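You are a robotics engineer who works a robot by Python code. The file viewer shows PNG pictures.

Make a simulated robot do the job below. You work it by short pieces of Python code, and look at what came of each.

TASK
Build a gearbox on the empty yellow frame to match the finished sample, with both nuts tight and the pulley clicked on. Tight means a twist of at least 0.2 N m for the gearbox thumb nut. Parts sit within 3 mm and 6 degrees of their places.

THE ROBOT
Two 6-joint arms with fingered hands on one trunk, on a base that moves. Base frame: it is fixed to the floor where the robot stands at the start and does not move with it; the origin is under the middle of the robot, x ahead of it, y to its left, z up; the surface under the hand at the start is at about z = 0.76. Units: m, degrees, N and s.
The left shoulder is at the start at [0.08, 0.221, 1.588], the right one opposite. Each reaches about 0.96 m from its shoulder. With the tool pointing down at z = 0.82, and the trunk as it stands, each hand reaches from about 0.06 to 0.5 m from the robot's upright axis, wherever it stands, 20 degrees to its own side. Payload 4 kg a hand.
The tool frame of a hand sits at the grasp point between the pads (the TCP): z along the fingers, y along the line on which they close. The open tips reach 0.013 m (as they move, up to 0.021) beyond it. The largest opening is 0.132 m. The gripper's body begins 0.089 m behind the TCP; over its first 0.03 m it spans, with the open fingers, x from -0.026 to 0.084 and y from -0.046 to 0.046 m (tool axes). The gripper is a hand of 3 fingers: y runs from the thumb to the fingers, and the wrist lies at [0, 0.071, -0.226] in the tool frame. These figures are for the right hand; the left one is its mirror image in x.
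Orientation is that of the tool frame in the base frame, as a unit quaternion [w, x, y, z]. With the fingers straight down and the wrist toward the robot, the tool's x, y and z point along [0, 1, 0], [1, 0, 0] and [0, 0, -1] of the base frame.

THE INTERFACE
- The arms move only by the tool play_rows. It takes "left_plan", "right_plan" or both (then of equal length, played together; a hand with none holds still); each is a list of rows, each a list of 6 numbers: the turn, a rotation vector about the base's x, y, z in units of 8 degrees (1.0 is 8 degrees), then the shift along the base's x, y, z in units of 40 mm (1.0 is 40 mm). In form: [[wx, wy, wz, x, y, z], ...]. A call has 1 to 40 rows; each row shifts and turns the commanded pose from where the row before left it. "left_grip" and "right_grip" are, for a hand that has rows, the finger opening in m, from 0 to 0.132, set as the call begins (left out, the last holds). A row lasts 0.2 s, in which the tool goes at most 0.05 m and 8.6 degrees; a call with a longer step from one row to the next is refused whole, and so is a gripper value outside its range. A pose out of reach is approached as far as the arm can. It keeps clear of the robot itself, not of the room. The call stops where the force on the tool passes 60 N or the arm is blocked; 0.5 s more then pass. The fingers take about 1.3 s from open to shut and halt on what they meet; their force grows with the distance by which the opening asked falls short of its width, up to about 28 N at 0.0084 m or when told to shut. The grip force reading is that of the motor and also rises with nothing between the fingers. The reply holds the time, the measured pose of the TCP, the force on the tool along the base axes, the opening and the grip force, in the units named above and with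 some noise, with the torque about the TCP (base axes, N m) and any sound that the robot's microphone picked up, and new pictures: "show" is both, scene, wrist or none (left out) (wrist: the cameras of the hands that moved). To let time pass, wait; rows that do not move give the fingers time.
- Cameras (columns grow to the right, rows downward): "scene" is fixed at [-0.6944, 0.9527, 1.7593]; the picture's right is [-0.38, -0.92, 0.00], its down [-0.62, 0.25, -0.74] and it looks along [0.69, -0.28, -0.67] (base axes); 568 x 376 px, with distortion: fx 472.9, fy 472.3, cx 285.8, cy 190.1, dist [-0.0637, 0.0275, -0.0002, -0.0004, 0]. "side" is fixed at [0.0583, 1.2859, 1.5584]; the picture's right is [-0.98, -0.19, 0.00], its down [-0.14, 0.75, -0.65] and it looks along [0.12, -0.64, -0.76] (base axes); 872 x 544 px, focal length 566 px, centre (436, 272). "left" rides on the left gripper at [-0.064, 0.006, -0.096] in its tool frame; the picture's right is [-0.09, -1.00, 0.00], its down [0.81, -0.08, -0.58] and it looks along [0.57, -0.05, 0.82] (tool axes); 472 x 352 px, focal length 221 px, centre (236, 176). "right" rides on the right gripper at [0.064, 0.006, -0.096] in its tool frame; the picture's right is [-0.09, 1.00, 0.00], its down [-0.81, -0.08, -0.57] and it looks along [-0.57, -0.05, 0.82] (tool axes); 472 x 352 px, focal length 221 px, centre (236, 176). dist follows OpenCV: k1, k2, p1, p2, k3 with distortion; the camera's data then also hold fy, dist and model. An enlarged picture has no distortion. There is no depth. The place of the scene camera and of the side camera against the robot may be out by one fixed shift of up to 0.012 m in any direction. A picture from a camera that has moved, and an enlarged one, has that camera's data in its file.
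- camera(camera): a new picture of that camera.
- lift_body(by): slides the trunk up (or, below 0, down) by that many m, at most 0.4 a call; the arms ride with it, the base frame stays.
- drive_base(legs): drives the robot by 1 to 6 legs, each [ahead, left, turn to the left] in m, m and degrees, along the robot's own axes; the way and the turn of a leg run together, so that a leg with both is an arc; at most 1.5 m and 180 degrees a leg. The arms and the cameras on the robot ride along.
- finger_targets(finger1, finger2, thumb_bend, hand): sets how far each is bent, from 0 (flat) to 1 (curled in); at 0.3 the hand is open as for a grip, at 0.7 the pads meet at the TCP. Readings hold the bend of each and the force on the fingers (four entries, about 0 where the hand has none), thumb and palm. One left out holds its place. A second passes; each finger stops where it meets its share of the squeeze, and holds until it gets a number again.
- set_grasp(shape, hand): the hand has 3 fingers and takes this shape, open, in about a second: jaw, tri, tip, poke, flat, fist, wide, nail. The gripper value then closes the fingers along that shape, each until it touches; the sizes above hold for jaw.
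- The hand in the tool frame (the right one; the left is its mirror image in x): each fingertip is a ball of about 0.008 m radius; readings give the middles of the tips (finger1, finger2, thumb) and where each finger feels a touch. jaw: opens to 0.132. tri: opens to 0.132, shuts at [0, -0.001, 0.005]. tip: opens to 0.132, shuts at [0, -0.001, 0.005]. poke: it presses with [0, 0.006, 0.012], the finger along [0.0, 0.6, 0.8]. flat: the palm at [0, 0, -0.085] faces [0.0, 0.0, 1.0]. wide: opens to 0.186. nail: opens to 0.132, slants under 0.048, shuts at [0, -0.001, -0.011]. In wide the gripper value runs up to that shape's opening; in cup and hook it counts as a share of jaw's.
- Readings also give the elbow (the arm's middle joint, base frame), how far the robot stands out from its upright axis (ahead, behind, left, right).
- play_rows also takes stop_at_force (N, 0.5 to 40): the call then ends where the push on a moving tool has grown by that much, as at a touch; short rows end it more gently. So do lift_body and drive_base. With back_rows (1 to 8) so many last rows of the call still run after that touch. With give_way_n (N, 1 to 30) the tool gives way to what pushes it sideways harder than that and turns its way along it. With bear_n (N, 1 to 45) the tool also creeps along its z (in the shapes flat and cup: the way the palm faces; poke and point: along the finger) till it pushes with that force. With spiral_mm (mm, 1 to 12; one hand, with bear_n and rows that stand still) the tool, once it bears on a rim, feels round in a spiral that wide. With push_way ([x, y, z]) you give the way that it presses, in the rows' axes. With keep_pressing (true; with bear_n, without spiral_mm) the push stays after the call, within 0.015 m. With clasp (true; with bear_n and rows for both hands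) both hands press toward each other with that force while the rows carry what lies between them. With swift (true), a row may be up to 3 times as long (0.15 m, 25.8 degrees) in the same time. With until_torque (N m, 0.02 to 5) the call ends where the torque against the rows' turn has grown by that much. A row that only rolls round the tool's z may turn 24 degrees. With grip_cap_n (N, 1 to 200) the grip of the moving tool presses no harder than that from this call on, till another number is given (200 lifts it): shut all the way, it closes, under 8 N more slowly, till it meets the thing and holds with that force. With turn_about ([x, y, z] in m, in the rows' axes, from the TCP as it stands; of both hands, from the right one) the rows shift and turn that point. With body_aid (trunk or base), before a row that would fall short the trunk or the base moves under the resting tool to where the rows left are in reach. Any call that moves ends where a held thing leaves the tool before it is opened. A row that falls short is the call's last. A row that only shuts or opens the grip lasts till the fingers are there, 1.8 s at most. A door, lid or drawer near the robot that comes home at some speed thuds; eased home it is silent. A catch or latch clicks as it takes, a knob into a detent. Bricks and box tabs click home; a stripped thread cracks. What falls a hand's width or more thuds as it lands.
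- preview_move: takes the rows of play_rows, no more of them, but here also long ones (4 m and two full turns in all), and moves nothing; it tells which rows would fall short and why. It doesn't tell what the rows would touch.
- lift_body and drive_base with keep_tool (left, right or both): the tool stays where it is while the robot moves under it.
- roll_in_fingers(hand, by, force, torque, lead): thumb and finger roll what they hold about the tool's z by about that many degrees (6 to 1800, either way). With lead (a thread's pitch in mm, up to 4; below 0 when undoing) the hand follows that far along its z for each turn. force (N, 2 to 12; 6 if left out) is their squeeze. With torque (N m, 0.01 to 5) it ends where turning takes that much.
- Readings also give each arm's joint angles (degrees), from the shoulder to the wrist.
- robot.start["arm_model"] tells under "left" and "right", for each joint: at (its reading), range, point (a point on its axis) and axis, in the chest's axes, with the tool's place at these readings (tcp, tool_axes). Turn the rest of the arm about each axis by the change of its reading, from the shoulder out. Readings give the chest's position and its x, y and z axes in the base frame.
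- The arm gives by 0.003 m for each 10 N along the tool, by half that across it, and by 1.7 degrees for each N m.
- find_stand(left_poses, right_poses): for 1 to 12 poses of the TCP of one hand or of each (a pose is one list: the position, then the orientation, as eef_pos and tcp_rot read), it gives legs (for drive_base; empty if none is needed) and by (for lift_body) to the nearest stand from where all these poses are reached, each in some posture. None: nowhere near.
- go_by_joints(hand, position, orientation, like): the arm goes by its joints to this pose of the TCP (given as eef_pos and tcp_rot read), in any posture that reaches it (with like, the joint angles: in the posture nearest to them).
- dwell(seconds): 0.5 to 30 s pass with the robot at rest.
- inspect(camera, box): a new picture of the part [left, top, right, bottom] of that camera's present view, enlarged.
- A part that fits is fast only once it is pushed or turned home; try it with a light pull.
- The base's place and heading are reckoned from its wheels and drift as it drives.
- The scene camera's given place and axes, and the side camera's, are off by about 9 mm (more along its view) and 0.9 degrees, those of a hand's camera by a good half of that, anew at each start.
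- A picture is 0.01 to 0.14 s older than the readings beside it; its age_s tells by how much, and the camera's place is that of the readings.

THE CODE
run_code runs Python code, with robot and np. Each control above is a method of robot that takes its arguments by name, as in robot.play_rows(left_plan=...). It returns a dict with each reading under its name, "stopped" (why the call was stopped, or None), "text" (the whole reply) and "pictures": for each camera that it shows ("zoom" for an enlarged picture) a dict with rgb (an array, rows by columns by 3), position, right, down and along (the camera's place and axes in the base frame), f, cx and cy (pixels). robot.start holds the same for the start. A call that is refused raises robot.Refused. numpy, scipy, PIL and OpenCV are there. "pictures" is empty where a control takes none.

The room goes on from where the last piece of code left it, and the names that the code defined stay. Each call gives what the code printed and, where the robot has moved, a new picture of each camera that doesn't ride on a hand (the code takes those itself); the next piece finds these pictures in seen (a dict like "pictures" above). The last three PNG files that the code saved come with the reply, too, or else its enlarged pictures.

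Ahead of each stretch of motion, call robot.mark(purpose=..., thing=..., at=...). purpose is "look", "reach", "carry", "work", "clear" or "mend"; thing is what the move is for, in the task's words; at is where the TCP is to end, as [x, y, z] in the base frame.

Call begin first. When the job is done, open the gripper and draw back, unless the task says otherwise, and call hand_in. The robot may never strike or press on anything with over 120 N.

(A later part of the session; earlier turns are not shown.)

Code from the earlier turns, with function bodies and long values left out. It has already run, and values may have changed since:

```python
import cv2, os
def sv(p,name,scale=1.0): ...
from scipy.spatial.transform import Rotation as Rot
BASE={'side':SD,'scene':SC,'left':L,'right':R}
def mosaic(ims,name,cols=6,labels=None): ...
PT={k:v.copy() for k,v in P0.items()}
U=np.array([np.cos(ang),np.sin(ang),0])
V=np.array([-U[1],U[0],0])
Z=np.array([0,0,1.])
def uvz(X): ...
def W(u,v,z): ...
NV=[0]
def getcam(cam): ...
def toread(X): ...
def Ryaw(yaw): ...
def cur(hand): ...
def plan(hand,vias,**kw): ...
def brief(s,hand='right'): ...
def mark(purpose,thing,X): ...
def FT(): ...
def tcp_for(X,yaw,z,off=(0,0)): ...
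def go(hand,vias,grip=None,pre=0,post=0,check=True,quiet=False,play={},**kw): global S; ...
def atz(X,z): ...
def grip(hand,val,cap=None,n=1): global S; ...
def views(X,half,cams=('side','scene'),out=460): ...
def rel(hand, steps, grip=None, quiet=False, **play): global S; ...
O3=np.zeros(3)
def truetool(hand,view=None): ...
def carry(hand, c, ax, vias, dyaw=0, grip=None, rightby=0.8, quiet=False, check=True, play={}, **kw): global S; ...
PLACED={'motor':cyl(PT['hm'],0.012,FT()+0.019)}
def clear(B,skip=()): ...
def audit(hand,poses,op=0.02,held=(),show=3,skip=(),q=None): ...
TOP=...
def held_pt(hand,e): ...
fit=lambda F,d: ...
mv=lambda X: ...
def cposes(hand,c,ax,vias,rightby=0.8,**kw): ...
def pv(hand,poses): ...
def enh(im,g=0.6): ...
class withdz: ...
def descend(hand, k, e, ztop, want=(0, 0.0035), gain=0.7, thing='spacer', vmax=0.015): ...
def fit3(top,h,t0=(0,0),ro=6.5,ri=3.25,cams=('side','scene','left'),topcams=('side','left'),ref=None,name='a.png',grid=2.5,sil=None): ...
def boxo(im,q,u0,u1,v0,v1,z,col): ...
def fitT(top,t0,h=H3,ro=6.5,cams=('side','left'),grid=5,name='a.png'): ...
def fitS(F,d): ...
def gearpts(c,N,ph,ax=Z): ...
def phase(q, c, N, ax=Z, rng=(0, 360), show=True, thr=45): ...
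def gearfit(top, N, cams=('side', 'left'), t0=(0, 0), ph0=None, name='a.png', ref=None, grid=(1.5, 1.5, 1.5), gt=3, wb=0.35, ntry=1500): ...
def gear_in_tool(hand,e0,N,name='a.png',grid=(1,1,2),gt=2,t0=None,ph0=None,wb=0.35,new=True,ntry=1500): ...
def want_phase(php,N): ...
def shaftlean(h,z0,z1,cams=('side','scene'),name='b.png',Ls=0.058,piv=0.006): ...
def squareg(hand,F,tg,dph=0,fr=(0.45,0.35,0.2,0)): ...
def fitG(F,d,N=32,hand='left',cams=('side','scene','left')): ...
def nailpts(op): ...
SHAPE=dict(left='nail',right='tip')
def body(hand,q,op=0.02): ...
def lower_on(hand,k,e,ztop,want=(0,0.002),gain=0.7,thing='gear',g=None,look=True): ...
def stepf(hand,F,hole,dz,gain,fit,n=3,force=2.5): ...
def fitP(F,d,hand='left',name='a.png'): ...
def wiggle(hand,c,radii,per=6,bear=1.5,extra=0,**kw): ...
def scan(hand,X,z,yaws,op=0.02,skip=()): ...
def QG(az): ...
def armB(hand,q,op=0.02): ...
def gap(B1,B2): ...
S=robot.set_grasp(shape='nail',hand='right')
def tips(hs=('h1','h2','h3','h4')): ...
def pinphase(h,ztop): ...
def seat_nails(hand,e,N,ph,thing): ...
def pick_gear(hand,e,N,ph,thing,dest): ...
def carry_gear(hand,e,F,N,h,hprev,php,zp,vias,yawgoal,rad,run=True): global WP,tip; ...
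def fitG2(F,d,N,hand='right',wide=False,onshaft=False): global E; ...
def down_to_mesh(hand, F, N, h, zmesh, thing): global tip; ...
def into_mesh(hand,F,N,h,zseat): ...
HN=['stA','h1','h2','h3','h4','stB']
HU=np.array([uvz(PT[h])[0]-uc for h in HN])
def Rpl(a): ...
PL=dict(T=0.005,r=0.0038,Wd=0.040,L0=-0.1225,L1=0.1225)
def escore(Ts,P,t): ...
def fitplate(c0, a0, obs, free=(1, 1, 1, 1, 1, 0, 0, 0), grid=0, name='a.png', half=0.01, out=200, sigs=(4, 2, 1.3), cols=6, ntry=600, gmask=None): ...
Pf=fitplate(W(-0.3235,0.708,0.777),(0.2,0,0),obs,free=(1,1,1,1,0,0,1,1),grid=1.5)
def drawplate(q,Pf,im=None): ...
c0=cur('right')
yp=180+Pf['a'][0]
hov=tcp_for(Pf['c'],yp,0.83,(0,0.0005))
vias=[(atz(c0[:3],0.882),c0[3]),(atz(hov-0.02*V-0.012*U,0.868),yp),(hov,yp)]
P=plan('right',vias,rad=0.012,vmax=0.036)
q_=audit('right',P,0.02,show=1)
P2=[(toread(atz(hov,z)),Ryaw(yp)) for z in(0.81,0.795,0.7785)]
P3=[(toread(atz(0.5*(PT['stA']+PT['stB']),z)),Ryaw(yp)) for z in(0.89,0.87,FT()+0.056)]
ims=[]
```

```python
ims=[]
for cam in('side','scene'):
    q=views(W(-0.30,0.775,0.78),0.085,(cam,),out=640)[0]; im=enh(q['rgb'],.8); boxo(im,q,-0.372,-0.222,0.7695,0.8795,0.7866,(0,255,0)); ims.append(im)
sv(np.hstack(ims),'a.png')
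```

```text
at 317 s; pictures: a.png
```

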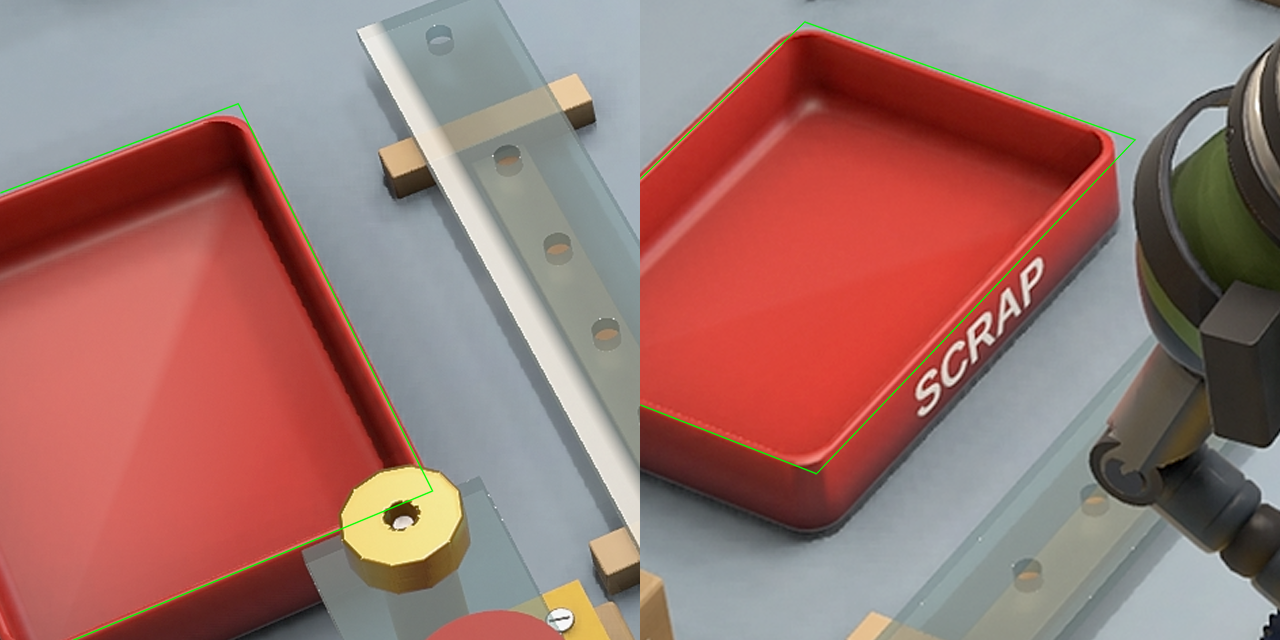

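```python
PLACED['tray']=('box',np.array([-0.372,0.771,0.72]),np.array([-0.224,0.88,0.7866]))
mark('clear','blue gear',atz(c0[:3],0.882))
grip('right',0.020)
mark('reach','plate',hov)
go('right',vias,rad=0.012,vmax=0.036)
S=robot.set_grasp(shape='tip',hand='right'); SHAPE['right']='tip'; brief(S,'right')
tips()
Fb=gearfit(atz(PT['h4'],FT()+0.048),44,('side','scene'),ref=PT['h4'],gt=0.5,grid=(1,1,1.5),ntry=1000,wb=0.1)
```

```text
t=318.2 stop=None uvz=[-0.3907  0.5905  0.8239] yaw=184.7 tilt=[-0.26 -2.72] F=[ 0.5 -0.5  0. ] T=[-0.02, -0.02, -0.02] open=0.0199 gf=0.1 ff=[0.0, 0.1, 0.0, 0.0, 0.0, 0.0] tips=[[12.6, 18.5, -11.2], [-11.5, 16.9, -11.4], [-0.3, -18.4, -12.0]] q=[-54.7, 5.0, 0.0, 105.4, -27.7, -84.6, -133.2] trunk=[-0.591, 0.249]
   extra {'left_mean force': [-0.13, -0.27, -0.05], 'right_mean force': [-0.06, -0.22, 0.04], "right joints allow a turn about the tool's z of": [50.0, -30.0]}
8 rows; off target mm [ 1.   1.8 -2.3]
t=320.2 stop=None uvz=[-0.3225  0.7114  0.8277] yaw=180.6 tilt=[0.31 0.15] F=[-0.7  0.2 -0.1] T=[-0.01, -0.03, 0.0] open=0.0201 gf=0.0 ff=[0.1, 0.0, 0.0, 0.1, 0.0, 0.0] tips=[[12.6, 18.5, -11.2], [-12.6, 18.6, -10.8], [-0.3, -18.4, -12.0]] q=[-38.1, 9.8, 0.0, 99.7, -24.1, -77.1, -143.7] trunk=[-0.591, 0.249]
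   extra {"right joints allow a turn about the tool's z of": [70.0, -20.0]}
t=321.1 stop=None uvz=[-0.3225  0.7112  0.8277] yaw=180.6 tilt=[0.36 0.3 ] F=[-0.4 -0.6 -0.4] T=[0.0, -0.01, -0.02] open=0.1321 gf=0.0 ff=[0.1, 0.0, 0.0, 0.0, 0.0, 0.0] tips=[[11.8, 72.9, 5.7], [-11.8, 74.0, 6.3], [0.0, -73.2, 5.9]] q=[-38.2, 9.8, 0.0, 99.8, -24.1, -77.1, -143.6] trunk=[-0.591, 0.249]
h1 [ 0.29 -1.15 57.96] 0.42
h2 [-1.31 -0.61 58.  ] 0.35
h3 [-0.4  -0.24 57.8 ] 0.4
h4 [ 0.35 -0.43 74.1 ] 0.48
top [ 0.34 -0.48 47.49] foot [ 0.35 -0.46 32.49] tilt [-0.03 -0.08] phase 0.11 0.658
at 321 s; pictures: scene, side, b.png, a.png
```

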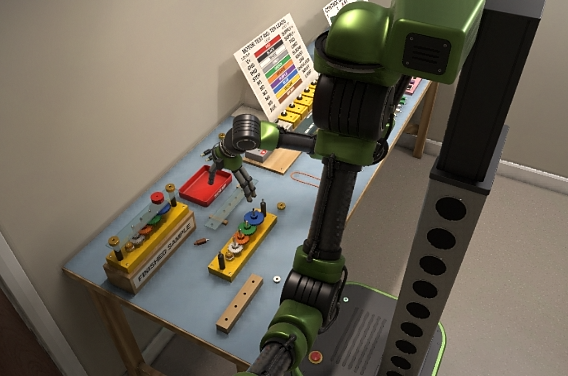

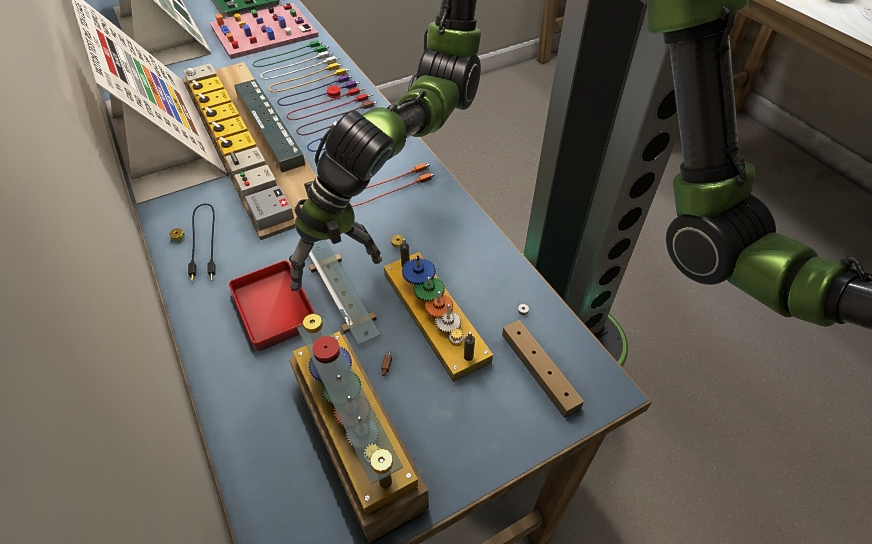

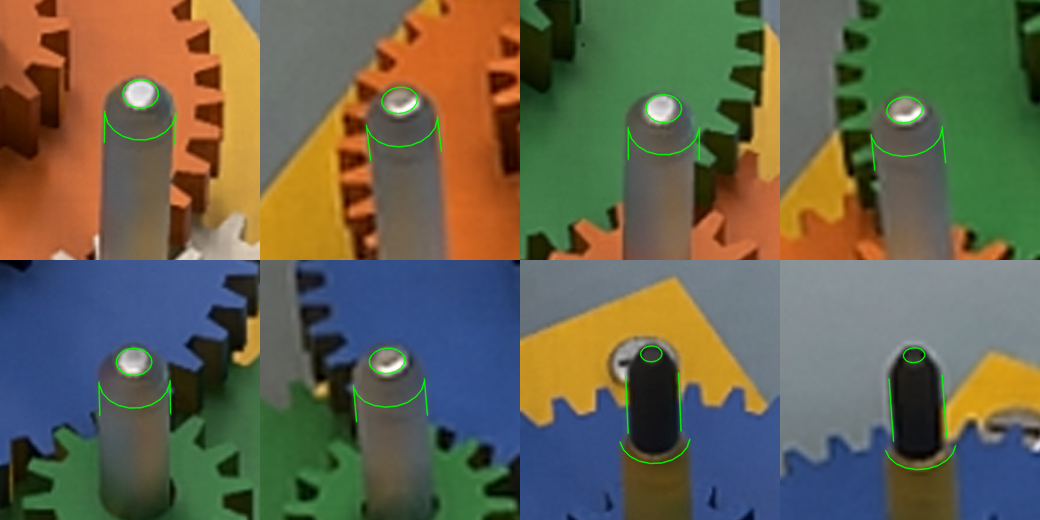

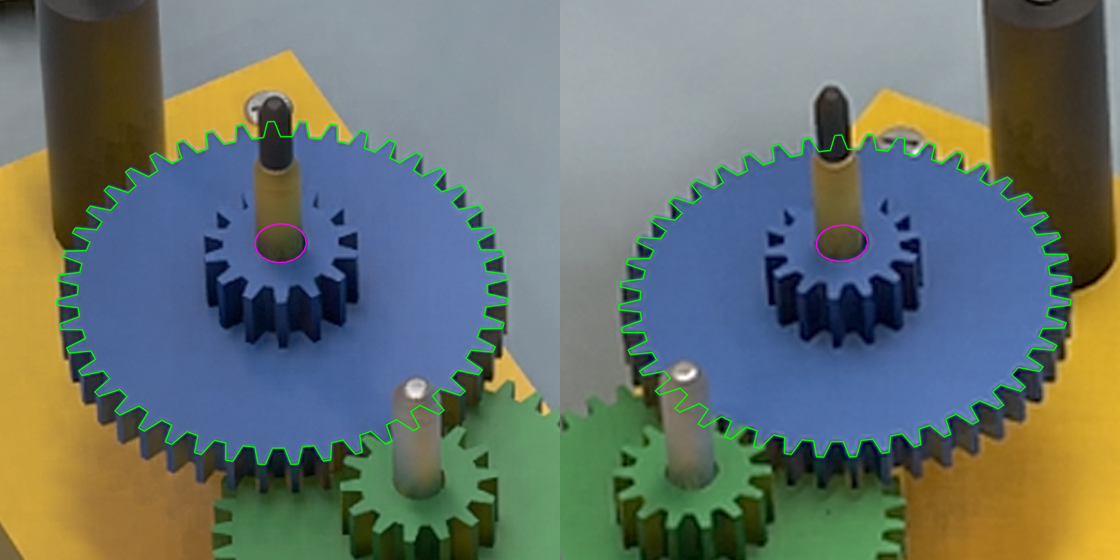

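```python
mark('reach','plate',atz(hov,0.798))
rel('right',[(-0.002*Z,O3),(-0.005*Z,O3),(-0.008*Z,O3),(-0.009*Z,O3),(-0.007*Z,O3)],grip=0.052)
def plate_in_tool(hand,cg,a0,holes,**kw):
    getcam(hand); NV[0]+=1; p,Rt=truetool(hand)
    G=fitplate(cg,a0,[(hand,i) for i in holes],**kw); e=Rt.T@(G['c']-p)
    print('   tool',(uvz(p)*1000).round(2),'plate in tool',(e*1000).round(2),'plate axes in tool (deg)',np.degrees(Rot.from_matrix(Rt.T@G['R']@np.diag([1,-1,-1])).as_rotvec()).round(2)); return G,e,p,Rt
G,e,p,Rt=plate_in_tool('right',Pf['c'],Pf['a'],[0,1,2,3,4],free=(1,1,1,1,1,0,0,0),grid=2.5,ntry=1200)
sv(enh(BASE['right']['rgb'],.8),'b.png')
ims=[]
for cam in('side','scene'):
    q=views(W(-0.3235,0.745,0.80),0.055,(cam,),out=500)[0]; ims.append(enh(q['rgb'],.7))
sv(np.hstack(ims),'c.png')
```

```text
t=322.6 stop=None uvz=[-0.3233  0.7132  0.7978] yaw=180.6 tilt=[0.36 0.3 ] F=[ 0.5  0.1 -0.6] T=[-0.01, -0.08, 0.0] open=0.0538 gf=3.1 ff=[0.0, 0.0, 0.0, 0.1, 0.0, 0.1] tips=[[11.2, 35.1, 5.0], [-12.1, 35.0, 5.4], [0.0, -36.5, 3.4]] q=[-38.1, 9.0, 0.0, 95.6, -24.7, -72.6, -141.6] trunk=[-0.591, 0.249]
   extra {"right joints allow a turn about the tool's z of": [70.0, -20.0]}
plate [-324.42  708.54  775.66] yaw/pitch/roll [ 0.26 -0.1   0.  ] T,r [5.   3.72] scores [0.68 0.85 0.84 0.83 0.83]
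   tool [-323.81  711.02  797.52] plate in tool [-0.73  2.58 21.85] plate axes in tool (deg) [-0.26 -0.38  0.22]
at 323 s; pictures: scene, side, a.png, b.png, c.png
```

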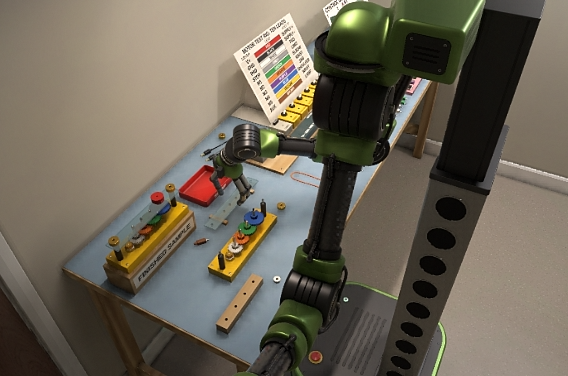

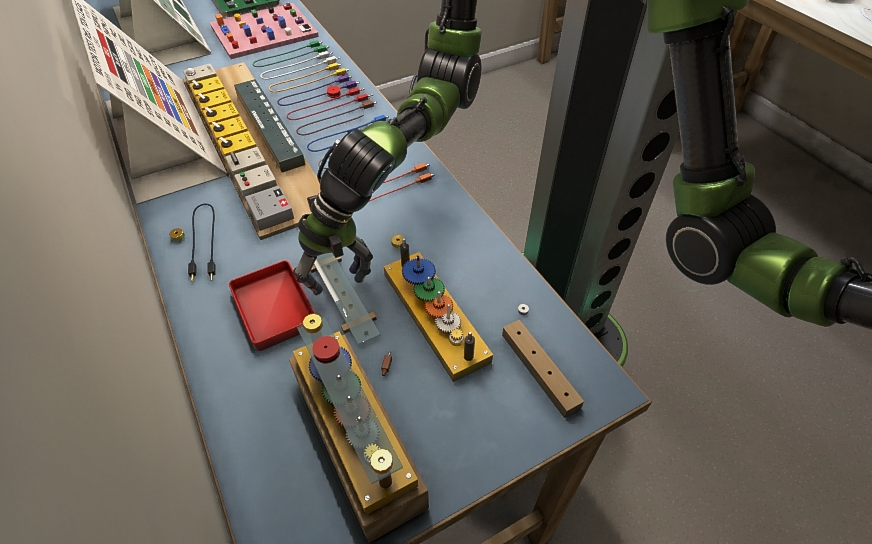

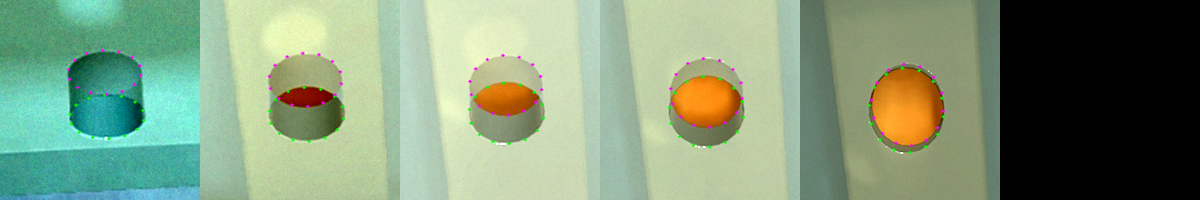

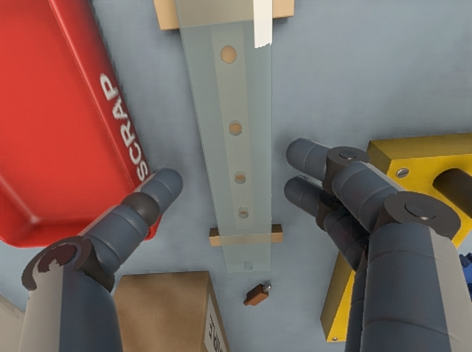

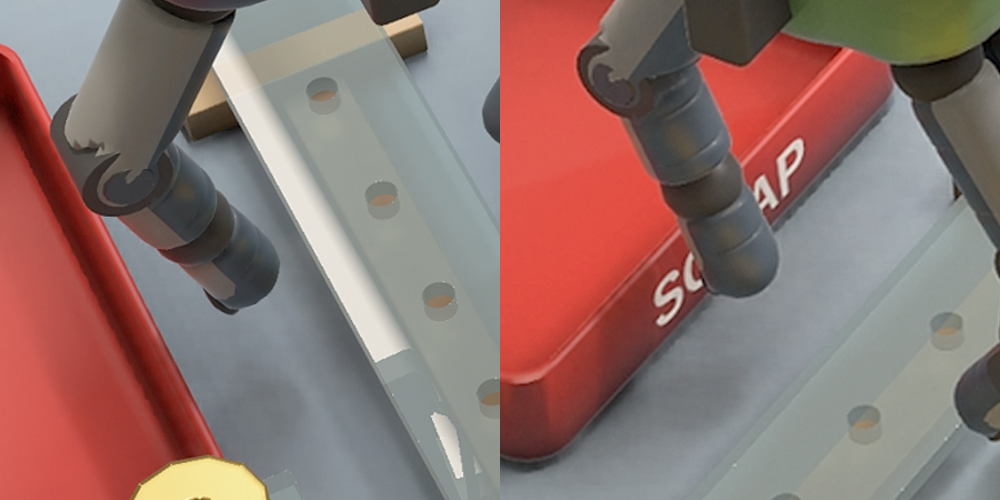

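```python
qs=views(W(-0.3235,0.745,0.80),0.055,('side','scene'),out=500)
def tri2(qs,pp):
    A_=np.zeros((3,3));b_=np.zeros(3)
    for q,(x,y) in zip(qs,pp):
        d=q['along']+(x-q['cx'])/q['f']*q['right']+(y-q['cy'])/q['f']*q['down']; d/=np.linalg.norm(d); M=np.eye(3)-np.outer(d,d); A_+=M; b_+=M@q['position']
    return np.linalg.solve(A_,b_)
for n,pp in(('tip',[(243,270),(242,262)]),('mid',[(202,232),(200,185)]),('knuckle',[(112,152),(140,62)])):
    X=tri2(qs,pp); print(n,(uvz(X)*1000).round(1),'in tool',(Rt.T@(X-(p+Pf['c']-G['c']))*1000).round(1))
print(S['right_fingertips'])
```

```text
tip [-323.7  747.6  795.2] in tool [ -0.5 -36.    3.4]
mid [-326.4  754.6  816.4] in tool [ -3.1 -43.1 -17.9]
knuckle [-323.8  767.8  846.2] in tool [ -0.2 -56.5 -47.5]
[[0.0112, 0.0351, 0.005], [-0.0121, 0.035, 0.0054], [0.0, -0.0365, 0.0034]]
at 323 s; pictures: 2156_zoom.png, 2157_zoom.png
```

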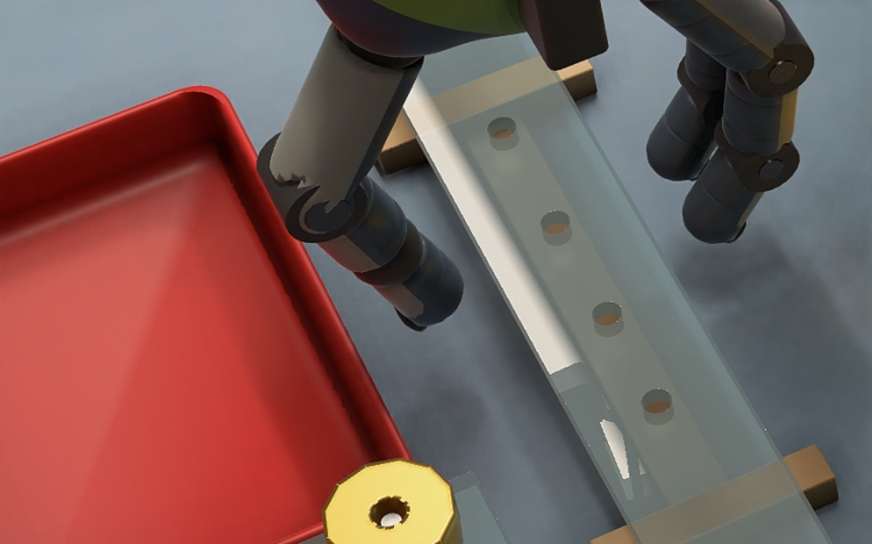

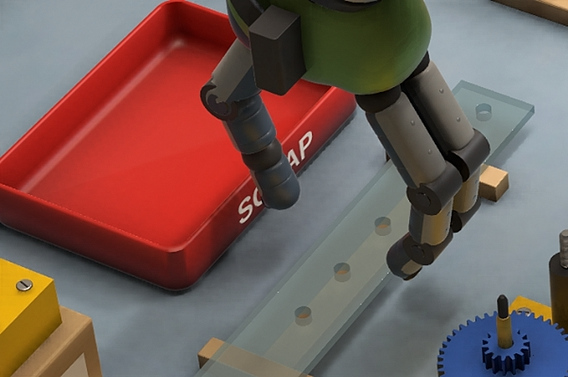

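```python
d=Rt@np.array([e[0],e[1]+0.0005,0])*0.9; d[2]=-(e[2]-0.0013)
mark('reach','plate',cur('right')[:3]+d)
w=np.radians(-0.2)*Z
rel('right',[(d*[0.7,0.7,0.35],w),(d*[0.3,0.3,0.35],O3),(d*[0,0,0.2],O3),(d*[0,0,0.1],O3),(O3,O3)])
G,e,p,Rt=plate_in_tool('right',Pf['c'],Pf['a'],[0,1,2,3,4],free=(1,1,1,1,1,0,0,0),grid=2.5,ntry=1200)
sv(enh(BASE['right']['rgb'],.8),'b.png')
```

```text
t=323.9 stop=None uvz=[-0.3252  0.7106  0.7761] yaw=180.6 tilt=[0.36 0.3 ] F=[ 0.4  0.5 -0.1] T=[0.02, -0.01, 0.01] open=0.0506 gf=0.1 ff=[0.0, 0.0, 0.0, 0.1, 0.0, 0.1] tips=[[12.3, 32.6, 4.9], [-12.2, 33.8, 4.9], [0.0, -34.5, 3.9]] q=[-38.5, 8.5, 0.0, 92.7, -25.4, -69.6, -139.7] trunk=[-0.591, 0.249]
   extra {"right joints allow a turn about the tool's z of": [80.0, -20.0]}
plate [-324.54  708.43  775.64] yaw/pitch/roll [ 0.31 -0.19  0.  ] T,r [5.   3.72] scores [0.68 0.82 0.85 0.86 0.84]
   tool [-325.61  708.62  776.12] plate in tool [1.07 0.2  0.49] plate axes in tool (deg) [-0.16 -0.45  0.23]
at 324 s; pictures: scene, side, a.png, b.png
```

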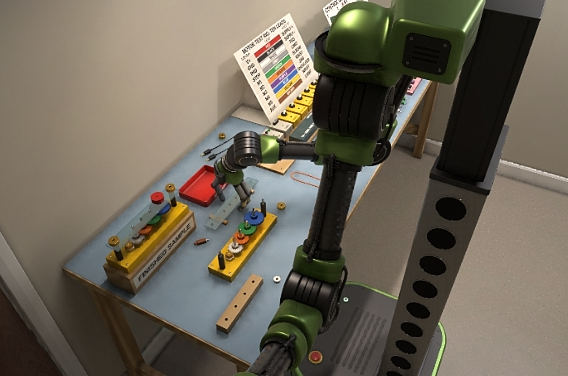

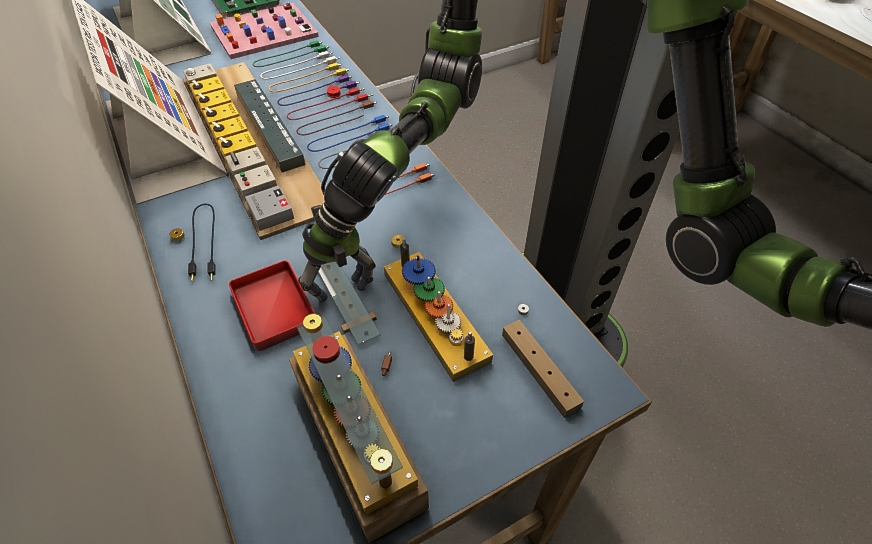

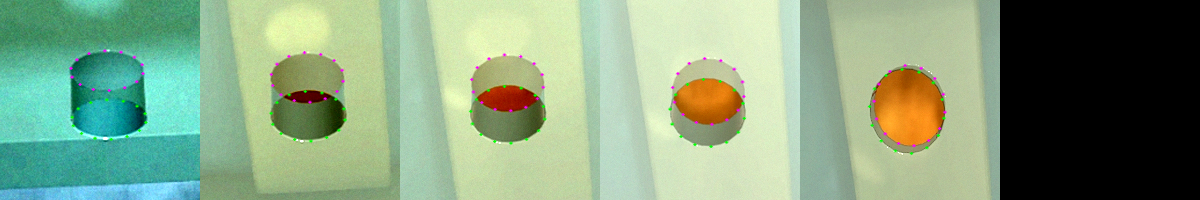

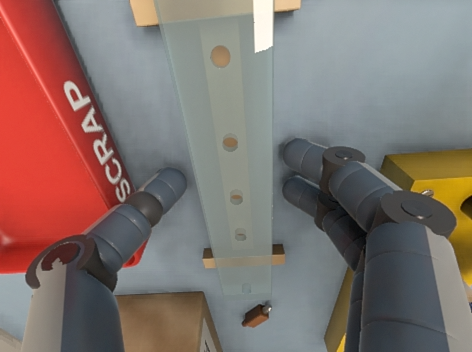

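```python
grip('right',0.0,cap=7.5)
G,e,p,Rt=plate_in_tool('right',G['c'],G['a'],[0,1,2,3,4],free=(1,1,1,1,1,0,0,0),grid=1.5,ntry=800)
sv(enh(BASE['right']['rgb'],.8),'b.png')
```

```text
t=325.1 stop=None uvz=[-0.3256  0.7106  0.7762] yaw=180.6 tilt=[0.36 0.3 ] F=[ 0.3 -0.3 -0.2] T=[-0.05, 0.03, -0.01] open=0.0364 gf=7.6 ff=[3.8, 3.5, 0.0, 0.0, 7.0, 0.1] tips=[[12.4, 26.4, 4.8], [-12.4, 26.4, 5.1], [-0.1, -26.0, 3.8]] q=[-38.5, 8.5, 0.0, 92.7, -25.4, -69.6, -139.7] trunk=[-0.591, 0.249]
   extra {'left_mean force': [-0.21, 0.21, 0.13], 'right_mean force': [0.14, -0.25, -0.04], 'right_touch': [[0.0116, 0.0208, 0.0046], [-0.0129, 0.0207, 0.0049], [-0.0001, -0.0184, 0.0042]], "right joints allow a turn about the tool's z of": [80.0, -20.0]}
plate [-324.65  707.76  776.03] yaw/pitch/roll [ 0.5  -0.18  0.  ] T,r [5.   3.72] scores [0.69 0.82 0.85 0.86 0.84]
   tool [-325.98  708.64  776.23] plate in tool [1.32 0.9  0.2 ] plate axes in tool (deg) [-0.14 -0.44  0.03]
at 325 s; pictures: scene, side, a.png, b.png
```

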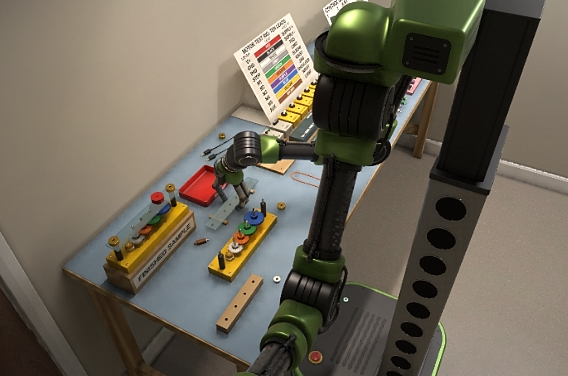

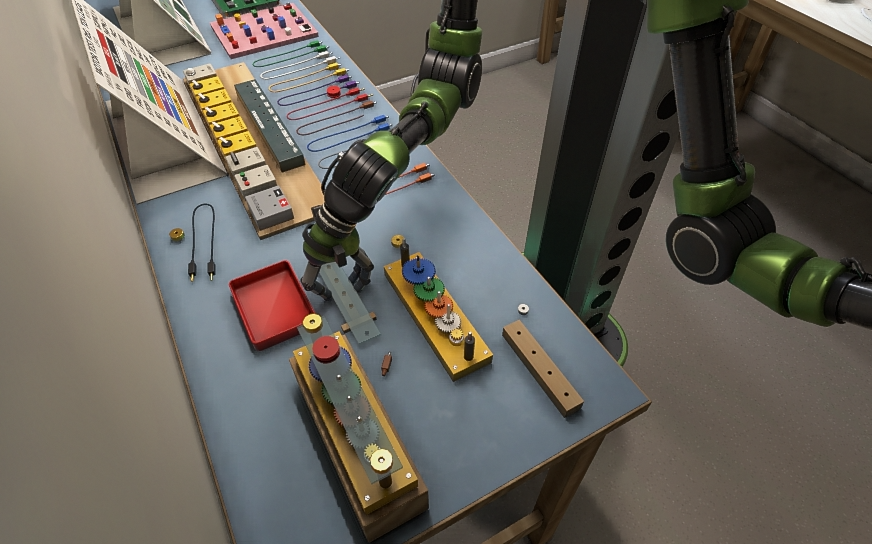

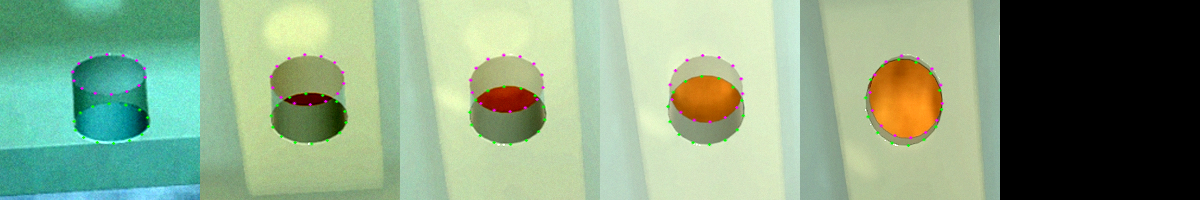

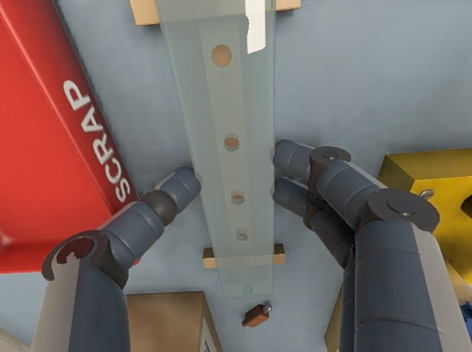

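```python
MID=0.5*(PT['stA']+PT['stB'])
mark('carry','plate',atz(MID,FT()+0.054))
rel('right',[(0.003*Z,O3),(0.007*Z,O3),(0.008*Z,O3),(0.006*Z,O3)])
G,e,p,Rt=plate_in_tool('right',G['c']+0.024*Z,G['a'],[0,1,2,3,4],free=(1,1,1,1,1,1,0,0),grid=2,ntry=1500)
sv(enh(BASE['right']['rgb'],.8),'b.png')
Pf=fitplate(G['c'],G['a'],[('side',0),('side',1),('side',2),('side',3),('scene',0),('scene',1),('scene',2),('scene',3),('scene',5)],free=(1,1,1,1,1,1,0,0),grid=2,name='c.png',cols=5)
```

```text
t=326.4 stop=None uvz=[-0.3231  0.7088  0.8001] yaw=180.6 tilt=[0.26 0.25] F=[ 0.5 -0.5  0. ] T=[0.0, 0.0, 0.0] open=0.0364 gf=7.6 ff=[4.0, 3.2, 0.0, 0.1, 7.2, 0.0] tips=[[12.4, 26.4, 4.8], [-12.4, 26.4, 5.1], [-0.1, -26.0, 3.8]] q=[-38.4, 8.8, 0.0, 96.4, -24.7, -73.2, -141.6] trunk=[-0.591, 0.249]
   extra {'right_touch': [[0.0126, 0.0214, 0.0043], [-0.0131, 0.0213, 0.0055], [-0.0008, -0.0194, 0.0038]], "right joints allow a turn about the tool's z of": [70.0, -20.0]}
plate [-322.26  708.03  800.82] yaw/pitch/roll [ 0.56 -0.33  1.15] T,r [5.   3.72] scores [0.63 0.82 0.85 0.87 0.82]
   tool [-323.59  708.92  801.01] plate in tool [1.32 0.9  0.19] plate axes in tool (deg) [ 0.85 -0.62 -0.02]
plate [-322.62  708.17  801.46] yaw/pitch/roll [ 0.51 -0.3   2.15] T,r [5.   3.72] scores [0.83 0.84 0.78 0.77 0.7  0.79 0.67 0.54 0.65]
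at 326 s; pictures: scene, side, a.png, b.png, c.png
```

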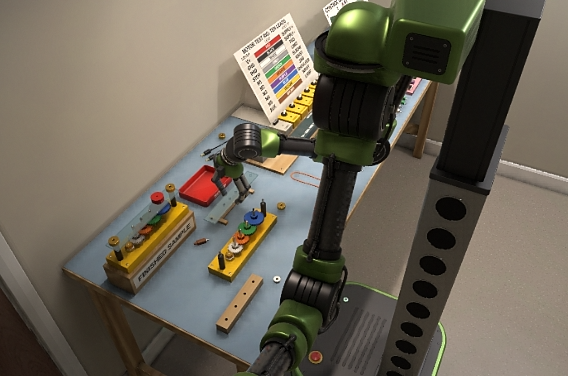

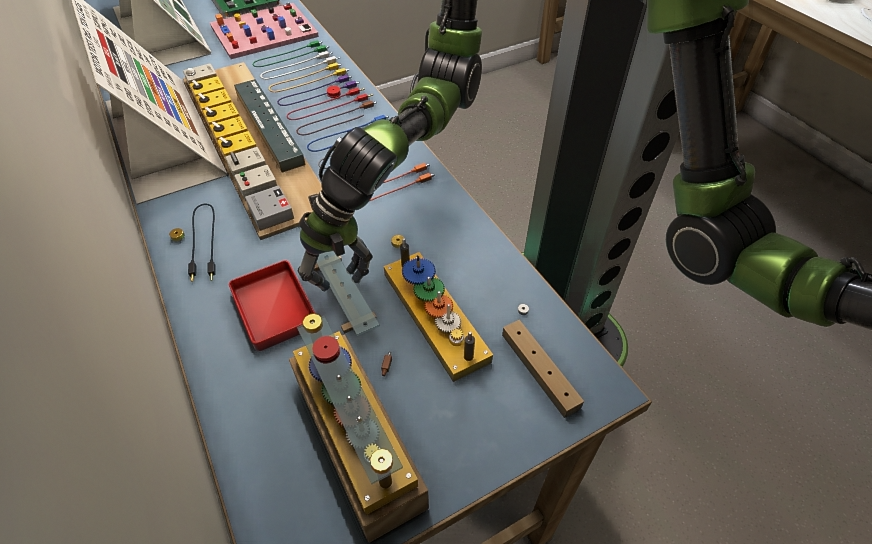

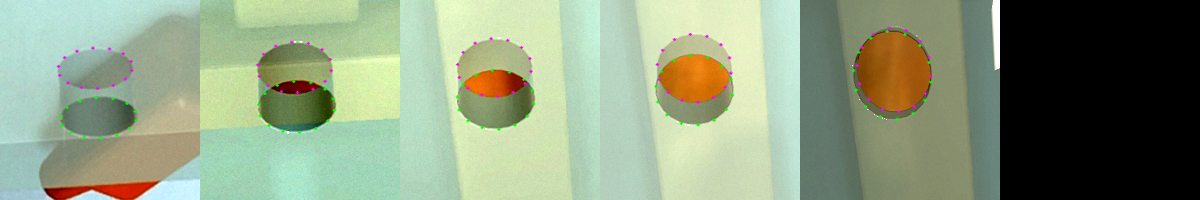

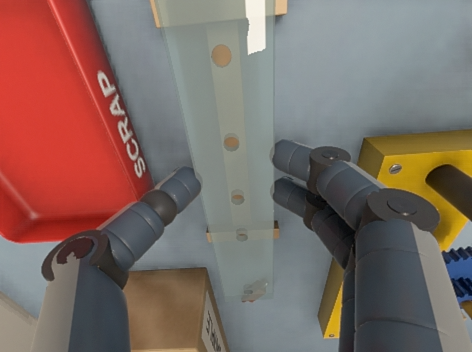

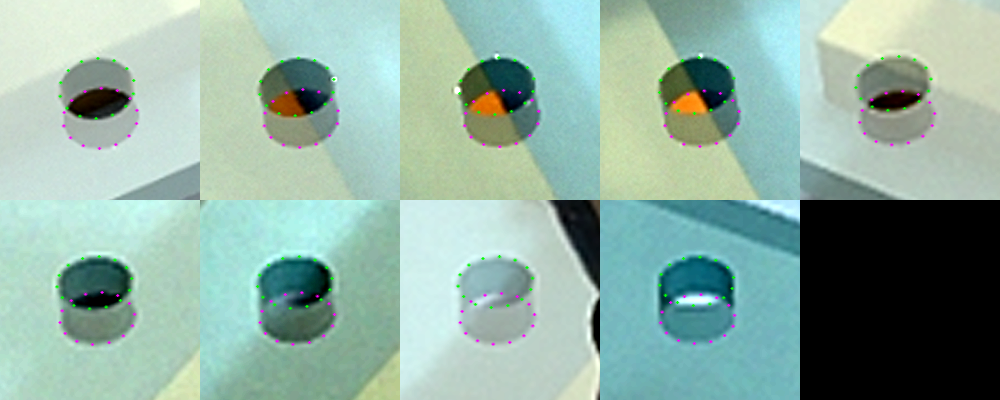

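```python
YF=np.degrees(np.arctan2((PT['stB']-PT['stA'])@V,(PT['stB']-PT['stA'])@U)); print(YF)
EP=e.copy(); c=held_pt('right',EP); axp=Rpl((0,-0.3,1.5))[:,2]; dy=YF-0.53
vias=[(atz(c-0.01*V-0.005*U,0.88),0),(atz(0.5*(c+MID),0.895),dy*0.5),(atz(MID,0.893),dy),(atz(MID,0.871),dy)]
P=cposes('right',c,axp,vias,rad=0.02,vmax=0.034); print(len(P),pv('right',P))
held=[((EP[0]+a,EP[1]+b,EP[2]+0.0025),0.003) for a in np.linspace(-0.12,0.12,49) for b in(-0.018,-0.009,0,0.009,0.018)]
audit('right',P,0.037,held=held,show=1)
```

```text
0.26660318374775754
9 every row is in reach
0 [-0.325  0.705  0.819] [ -39   10    0   98  -25  -76 -142] dq 3 0.0 (41, 'tray', 2) (23, 'sample', 0) other arm 326
1 [-0.327  0.7    0.852] [ -39   11    0  103  -24  -82 -144] dq 5 0.0 (50, 'stB', 4) (32, 'sample', 0) other arm 313
2 [-0.337  0.69   0.881] [ -41   12    0  106  -25  -87 -144] dq 5 0.0 (56, 'stB', 4) (51, 'Sframe', 0) other arm 292
3 [-0.362  0.669  0.889] [ -45   13    0  106  -27  -90 -141] dq 4 0.0 (45, 'sh4', 4) (60, 'sh4', 94) other arm 261
4 [-0.387  0.647  0.894] [ -50   14    0  106  -29  -92 -138] dq 4 0.0 (34, 'sh4', 1) (45, 'sh4', 119) other arm 229
5 [-0.412  0.624  0.894] [ -54   15    0  105  -31  -94 -135] dq 4 0.0 (23, 'sh4', 0) (31, 'sh4', 144) other arm 198
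6 [-0.437  0.601  0.893] [ -58   16    0  103  -32  -95 -132] dq 4 0.0 (36, 'sh4', 0) (27, 'sh4', 168) other arm 168
7 [-0.449  0.59   0.881] [ -60   16    0  101  -33  -95 -129] dq 3 0.0 (32, 'sh2', 1) (15, 'sh4', 177) other arm 156
8 [-0.449  0.589  0.871] [ -60   15    0  100  -33  -93 -128] dq 1 0.0 (24, 'sh2', 1) (5, 'sh4', 177) other arm 158
at 326 s; pictures: scene, side
```

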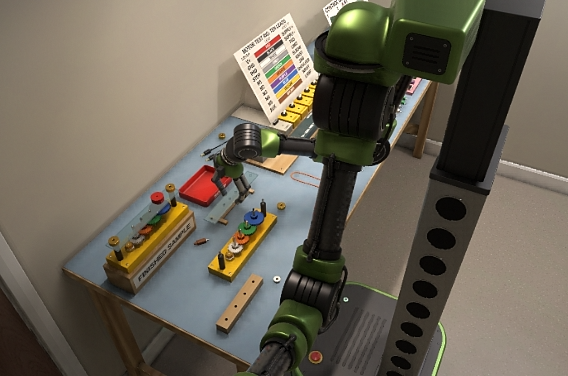

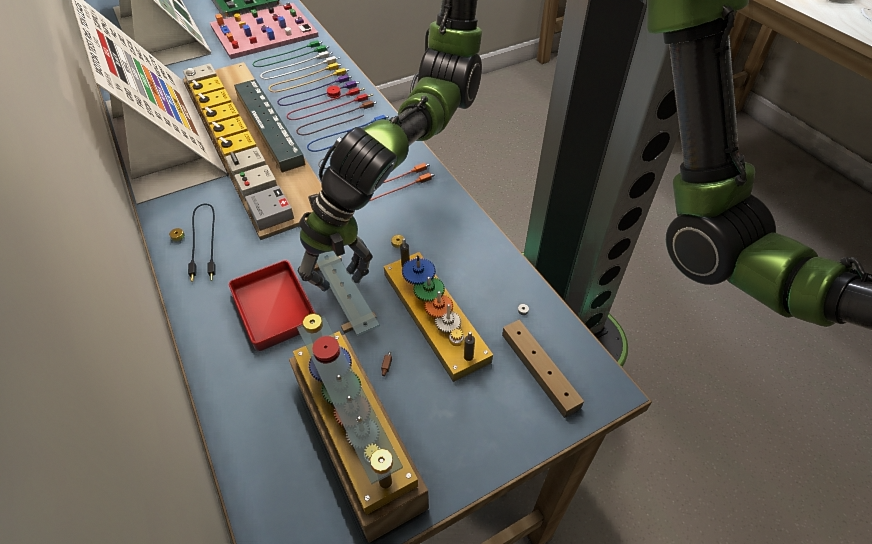

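```python
carry('right',c,axp,vias,rad=0.02,vmax=0.034)
TG={0:PT['stA'],1:TOP['h1'],2:TOP['h2'],3:TOP['h3'],4:TOP['h4'],5:PT['stB']}
def report_plate(Pf):
    for i,h in enumerate(HN):
        X=Pf['c']+Pf['R']@np.array([HU[i],0,-PL['T']]); print('  ',h,'hole bottom - tip',(uvz(X-TG[i])*1000).round(2),'height',round((X[2]-FT())*1000,1))
OBS=[('side',0),('side',1),('side',2),('side',3),('scene',0),('scene',1),('scene',2),('scene',3),('scene',4),('scene',5)]
G,e,p,Rt=plate_in_tool('right',held_pt('right',EP),(YF,0,0),[0,1,2,3,4],free=(1,1,1,1,1,0,0,0),grid=2.5,ntry=1500)
sv(enh(BASE['right']['rgb'],.8),'b.png')
Pf=fitplate(G['c'],G['a'],OBS,free=(1,1,1,1,1,0,0,0),grid=2,name='c.png',cols=5,ntry=1200); report_plate(Pf)
```

```text
9 rows; off target mm [50.8 49.  22.1]
t=328.2 stop=stopped in row 8 (right hand): the held thing left the tool; the commanded pose is now the measured one uvz=[-0.3986  0.6386  0.8933] yaw=180.0 tilt=[ 0.49 -0.78] F=[0.2 0.5 0.3] T=[0.03, 0.05, 0.02] open=0.0186 gf=0.0 ff=[0.0, 0.0, 0.0, 0.0, 0.0, 0.1] tips=[[11.7, 17.4, 4.6], [-12.1, 18.3, 5.2], [-0.1, -17.0, 3.5]] q=[-51.7, 13.9, 0.0, 105.8, -30.2, -92.7, -137.0] trunk=[-0.591, 0.249]
   extra {"right joints allow a turn about the tool's z of": [40.0, -30.0], 'heard': 'thud', 'stopped in row 8 (right hand)': 'the held thing left the tool; the commanded pose is now the measured one'}
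Traceback (most recent call last):
  File "code252", line 7, in <module>
    G,e,p,Rt=plate_in_tool('right',held_pt('right',EP),(YF,0,0),[0,1,2,3,4],free=(1,1,1,1,1,0,0,0),grid=2.5,ntry=1500)
                                   ~~~~~~~^^^^^^^^^^^^
  File "code90", line 11, in held_pt
    def held_pt(hand,e): p,Rm=CMD[hand]; return totrue(p+Rm@np.array(e))
                         ^^^^
TypeError: cannot unpack non-iterable NoneType object
at 328 s; pictures: scene, side
```

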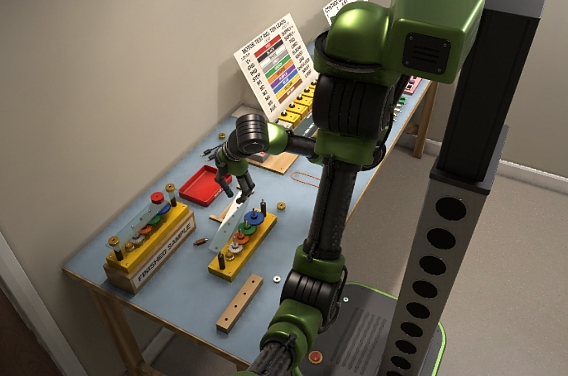

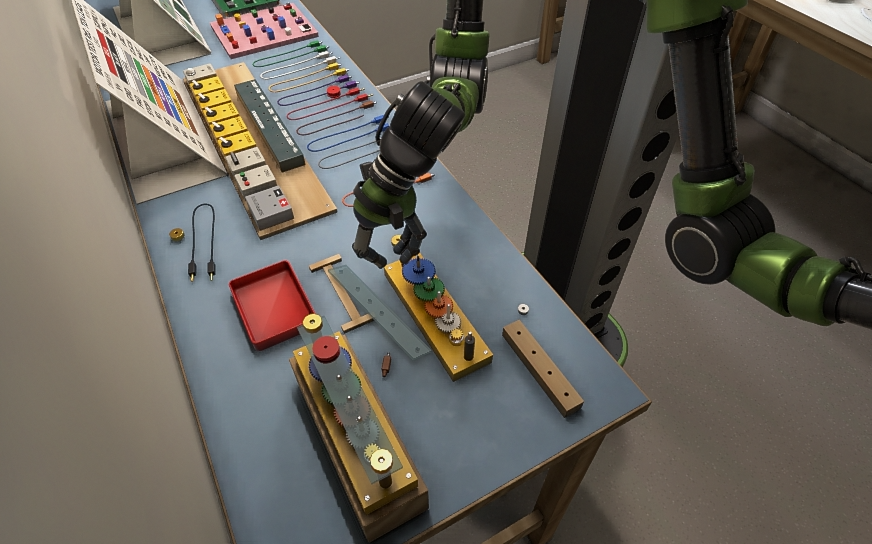

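```python
print(S['text'])
q1=views(W(-0.40,0.665,0.775),0.15,('side',),out=1000)[0]; sv(enh(q1['rgb'],.8),'a.png')
q2=views(W(-0.40,0.665,0.775),0.15,('scene',),out=1000)[0]; sv(enh(q2['rgb'],.8),'b.png')
getcam('right'); NV[0]+=1; sv(cv2.resize(enh(BASE['right']['rgb'],.8),None,fx=2,fy=2,interpolation=cv2.INTER_CUBIC),'c.png')
```

```text
clock: 328.2
left_eef_pos: [-0.413, 0.9987, 0.8994]
left_tcp_rot: [0.001, 0.987, -0.16, 0.001]
left_force: [-0.3, -0.1, -0.2]
left_ft_torque: [-0.03, 0.01, 0.01]
left_opening: 0.0218
left_grip_force: 0.1
left_shape: nail
left_bend: [0.69, 0.69, 0.48]
left_finger forces: [0.0, 0.1, 0.0, 0.0, 0.0, 0.1]
left_fingertips: [[-0.0117, 0.0187, -0.0113], [0.012, 0.0191, -0.01], [-0.0001, -0.0203, -0.0125]]
left_joint angles: [94.7, 22.4, 0.0, 94.4, 35.1, -94.8, 127.2]
left_elbow: [-0.21, 0.6981, 1.0066]
right_eef_pos: [0.2391, 0.7182, 0.8933]
right_tcp_rot: [0.008, 0.904, -0.427, 0.001]
right_force: [0.5, 0.2, 0.3]
right_ft_torque: [0.03, 0.05, 0.02]
right_opening: 0.0186
right_grip_force: 0.0
right_shape: tip
right_bend: [0.64, 0.64, 0.65]
right_finger forces: [0.0, 0.0, 0.0, 0.0, 0.0, 0.1]
right_fingertips: [[0.0117, 0.0174, 0.0046], [-0.0121, 0.0183, 0.0052], [-0.0001, -0.017, 0.0035]]
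right_joint angles: [-51.7, 13.9, 0.0, 105.8, -30.2, -92.7, -137.0]
right_elbow: [0.191, 0.3606, 0.9818]
right joints allow a turn about the tool's z of: [40.0, -30.0]
trunk travel left (down, up): [-0.591, 0.249]
robot x, y, heading: [-0.0077, 0.3546, 39.7]
stands out: [0.485, 0.29, 0.836, 0.319]
chest position: [-0.0061, 0.3543, 1.3388]
chest axes: [[0.7694, 0.6388, -0.0015], [-0.6388, 0.7694, -0.0015], [0.0002, 0.0021, 1.0]]
heard: thud
stopped in row 8 (right hand): the held thing left the tool; the commanded pose is now the measured one
at 329 s; pictures: a.png, b.png, c.png
```

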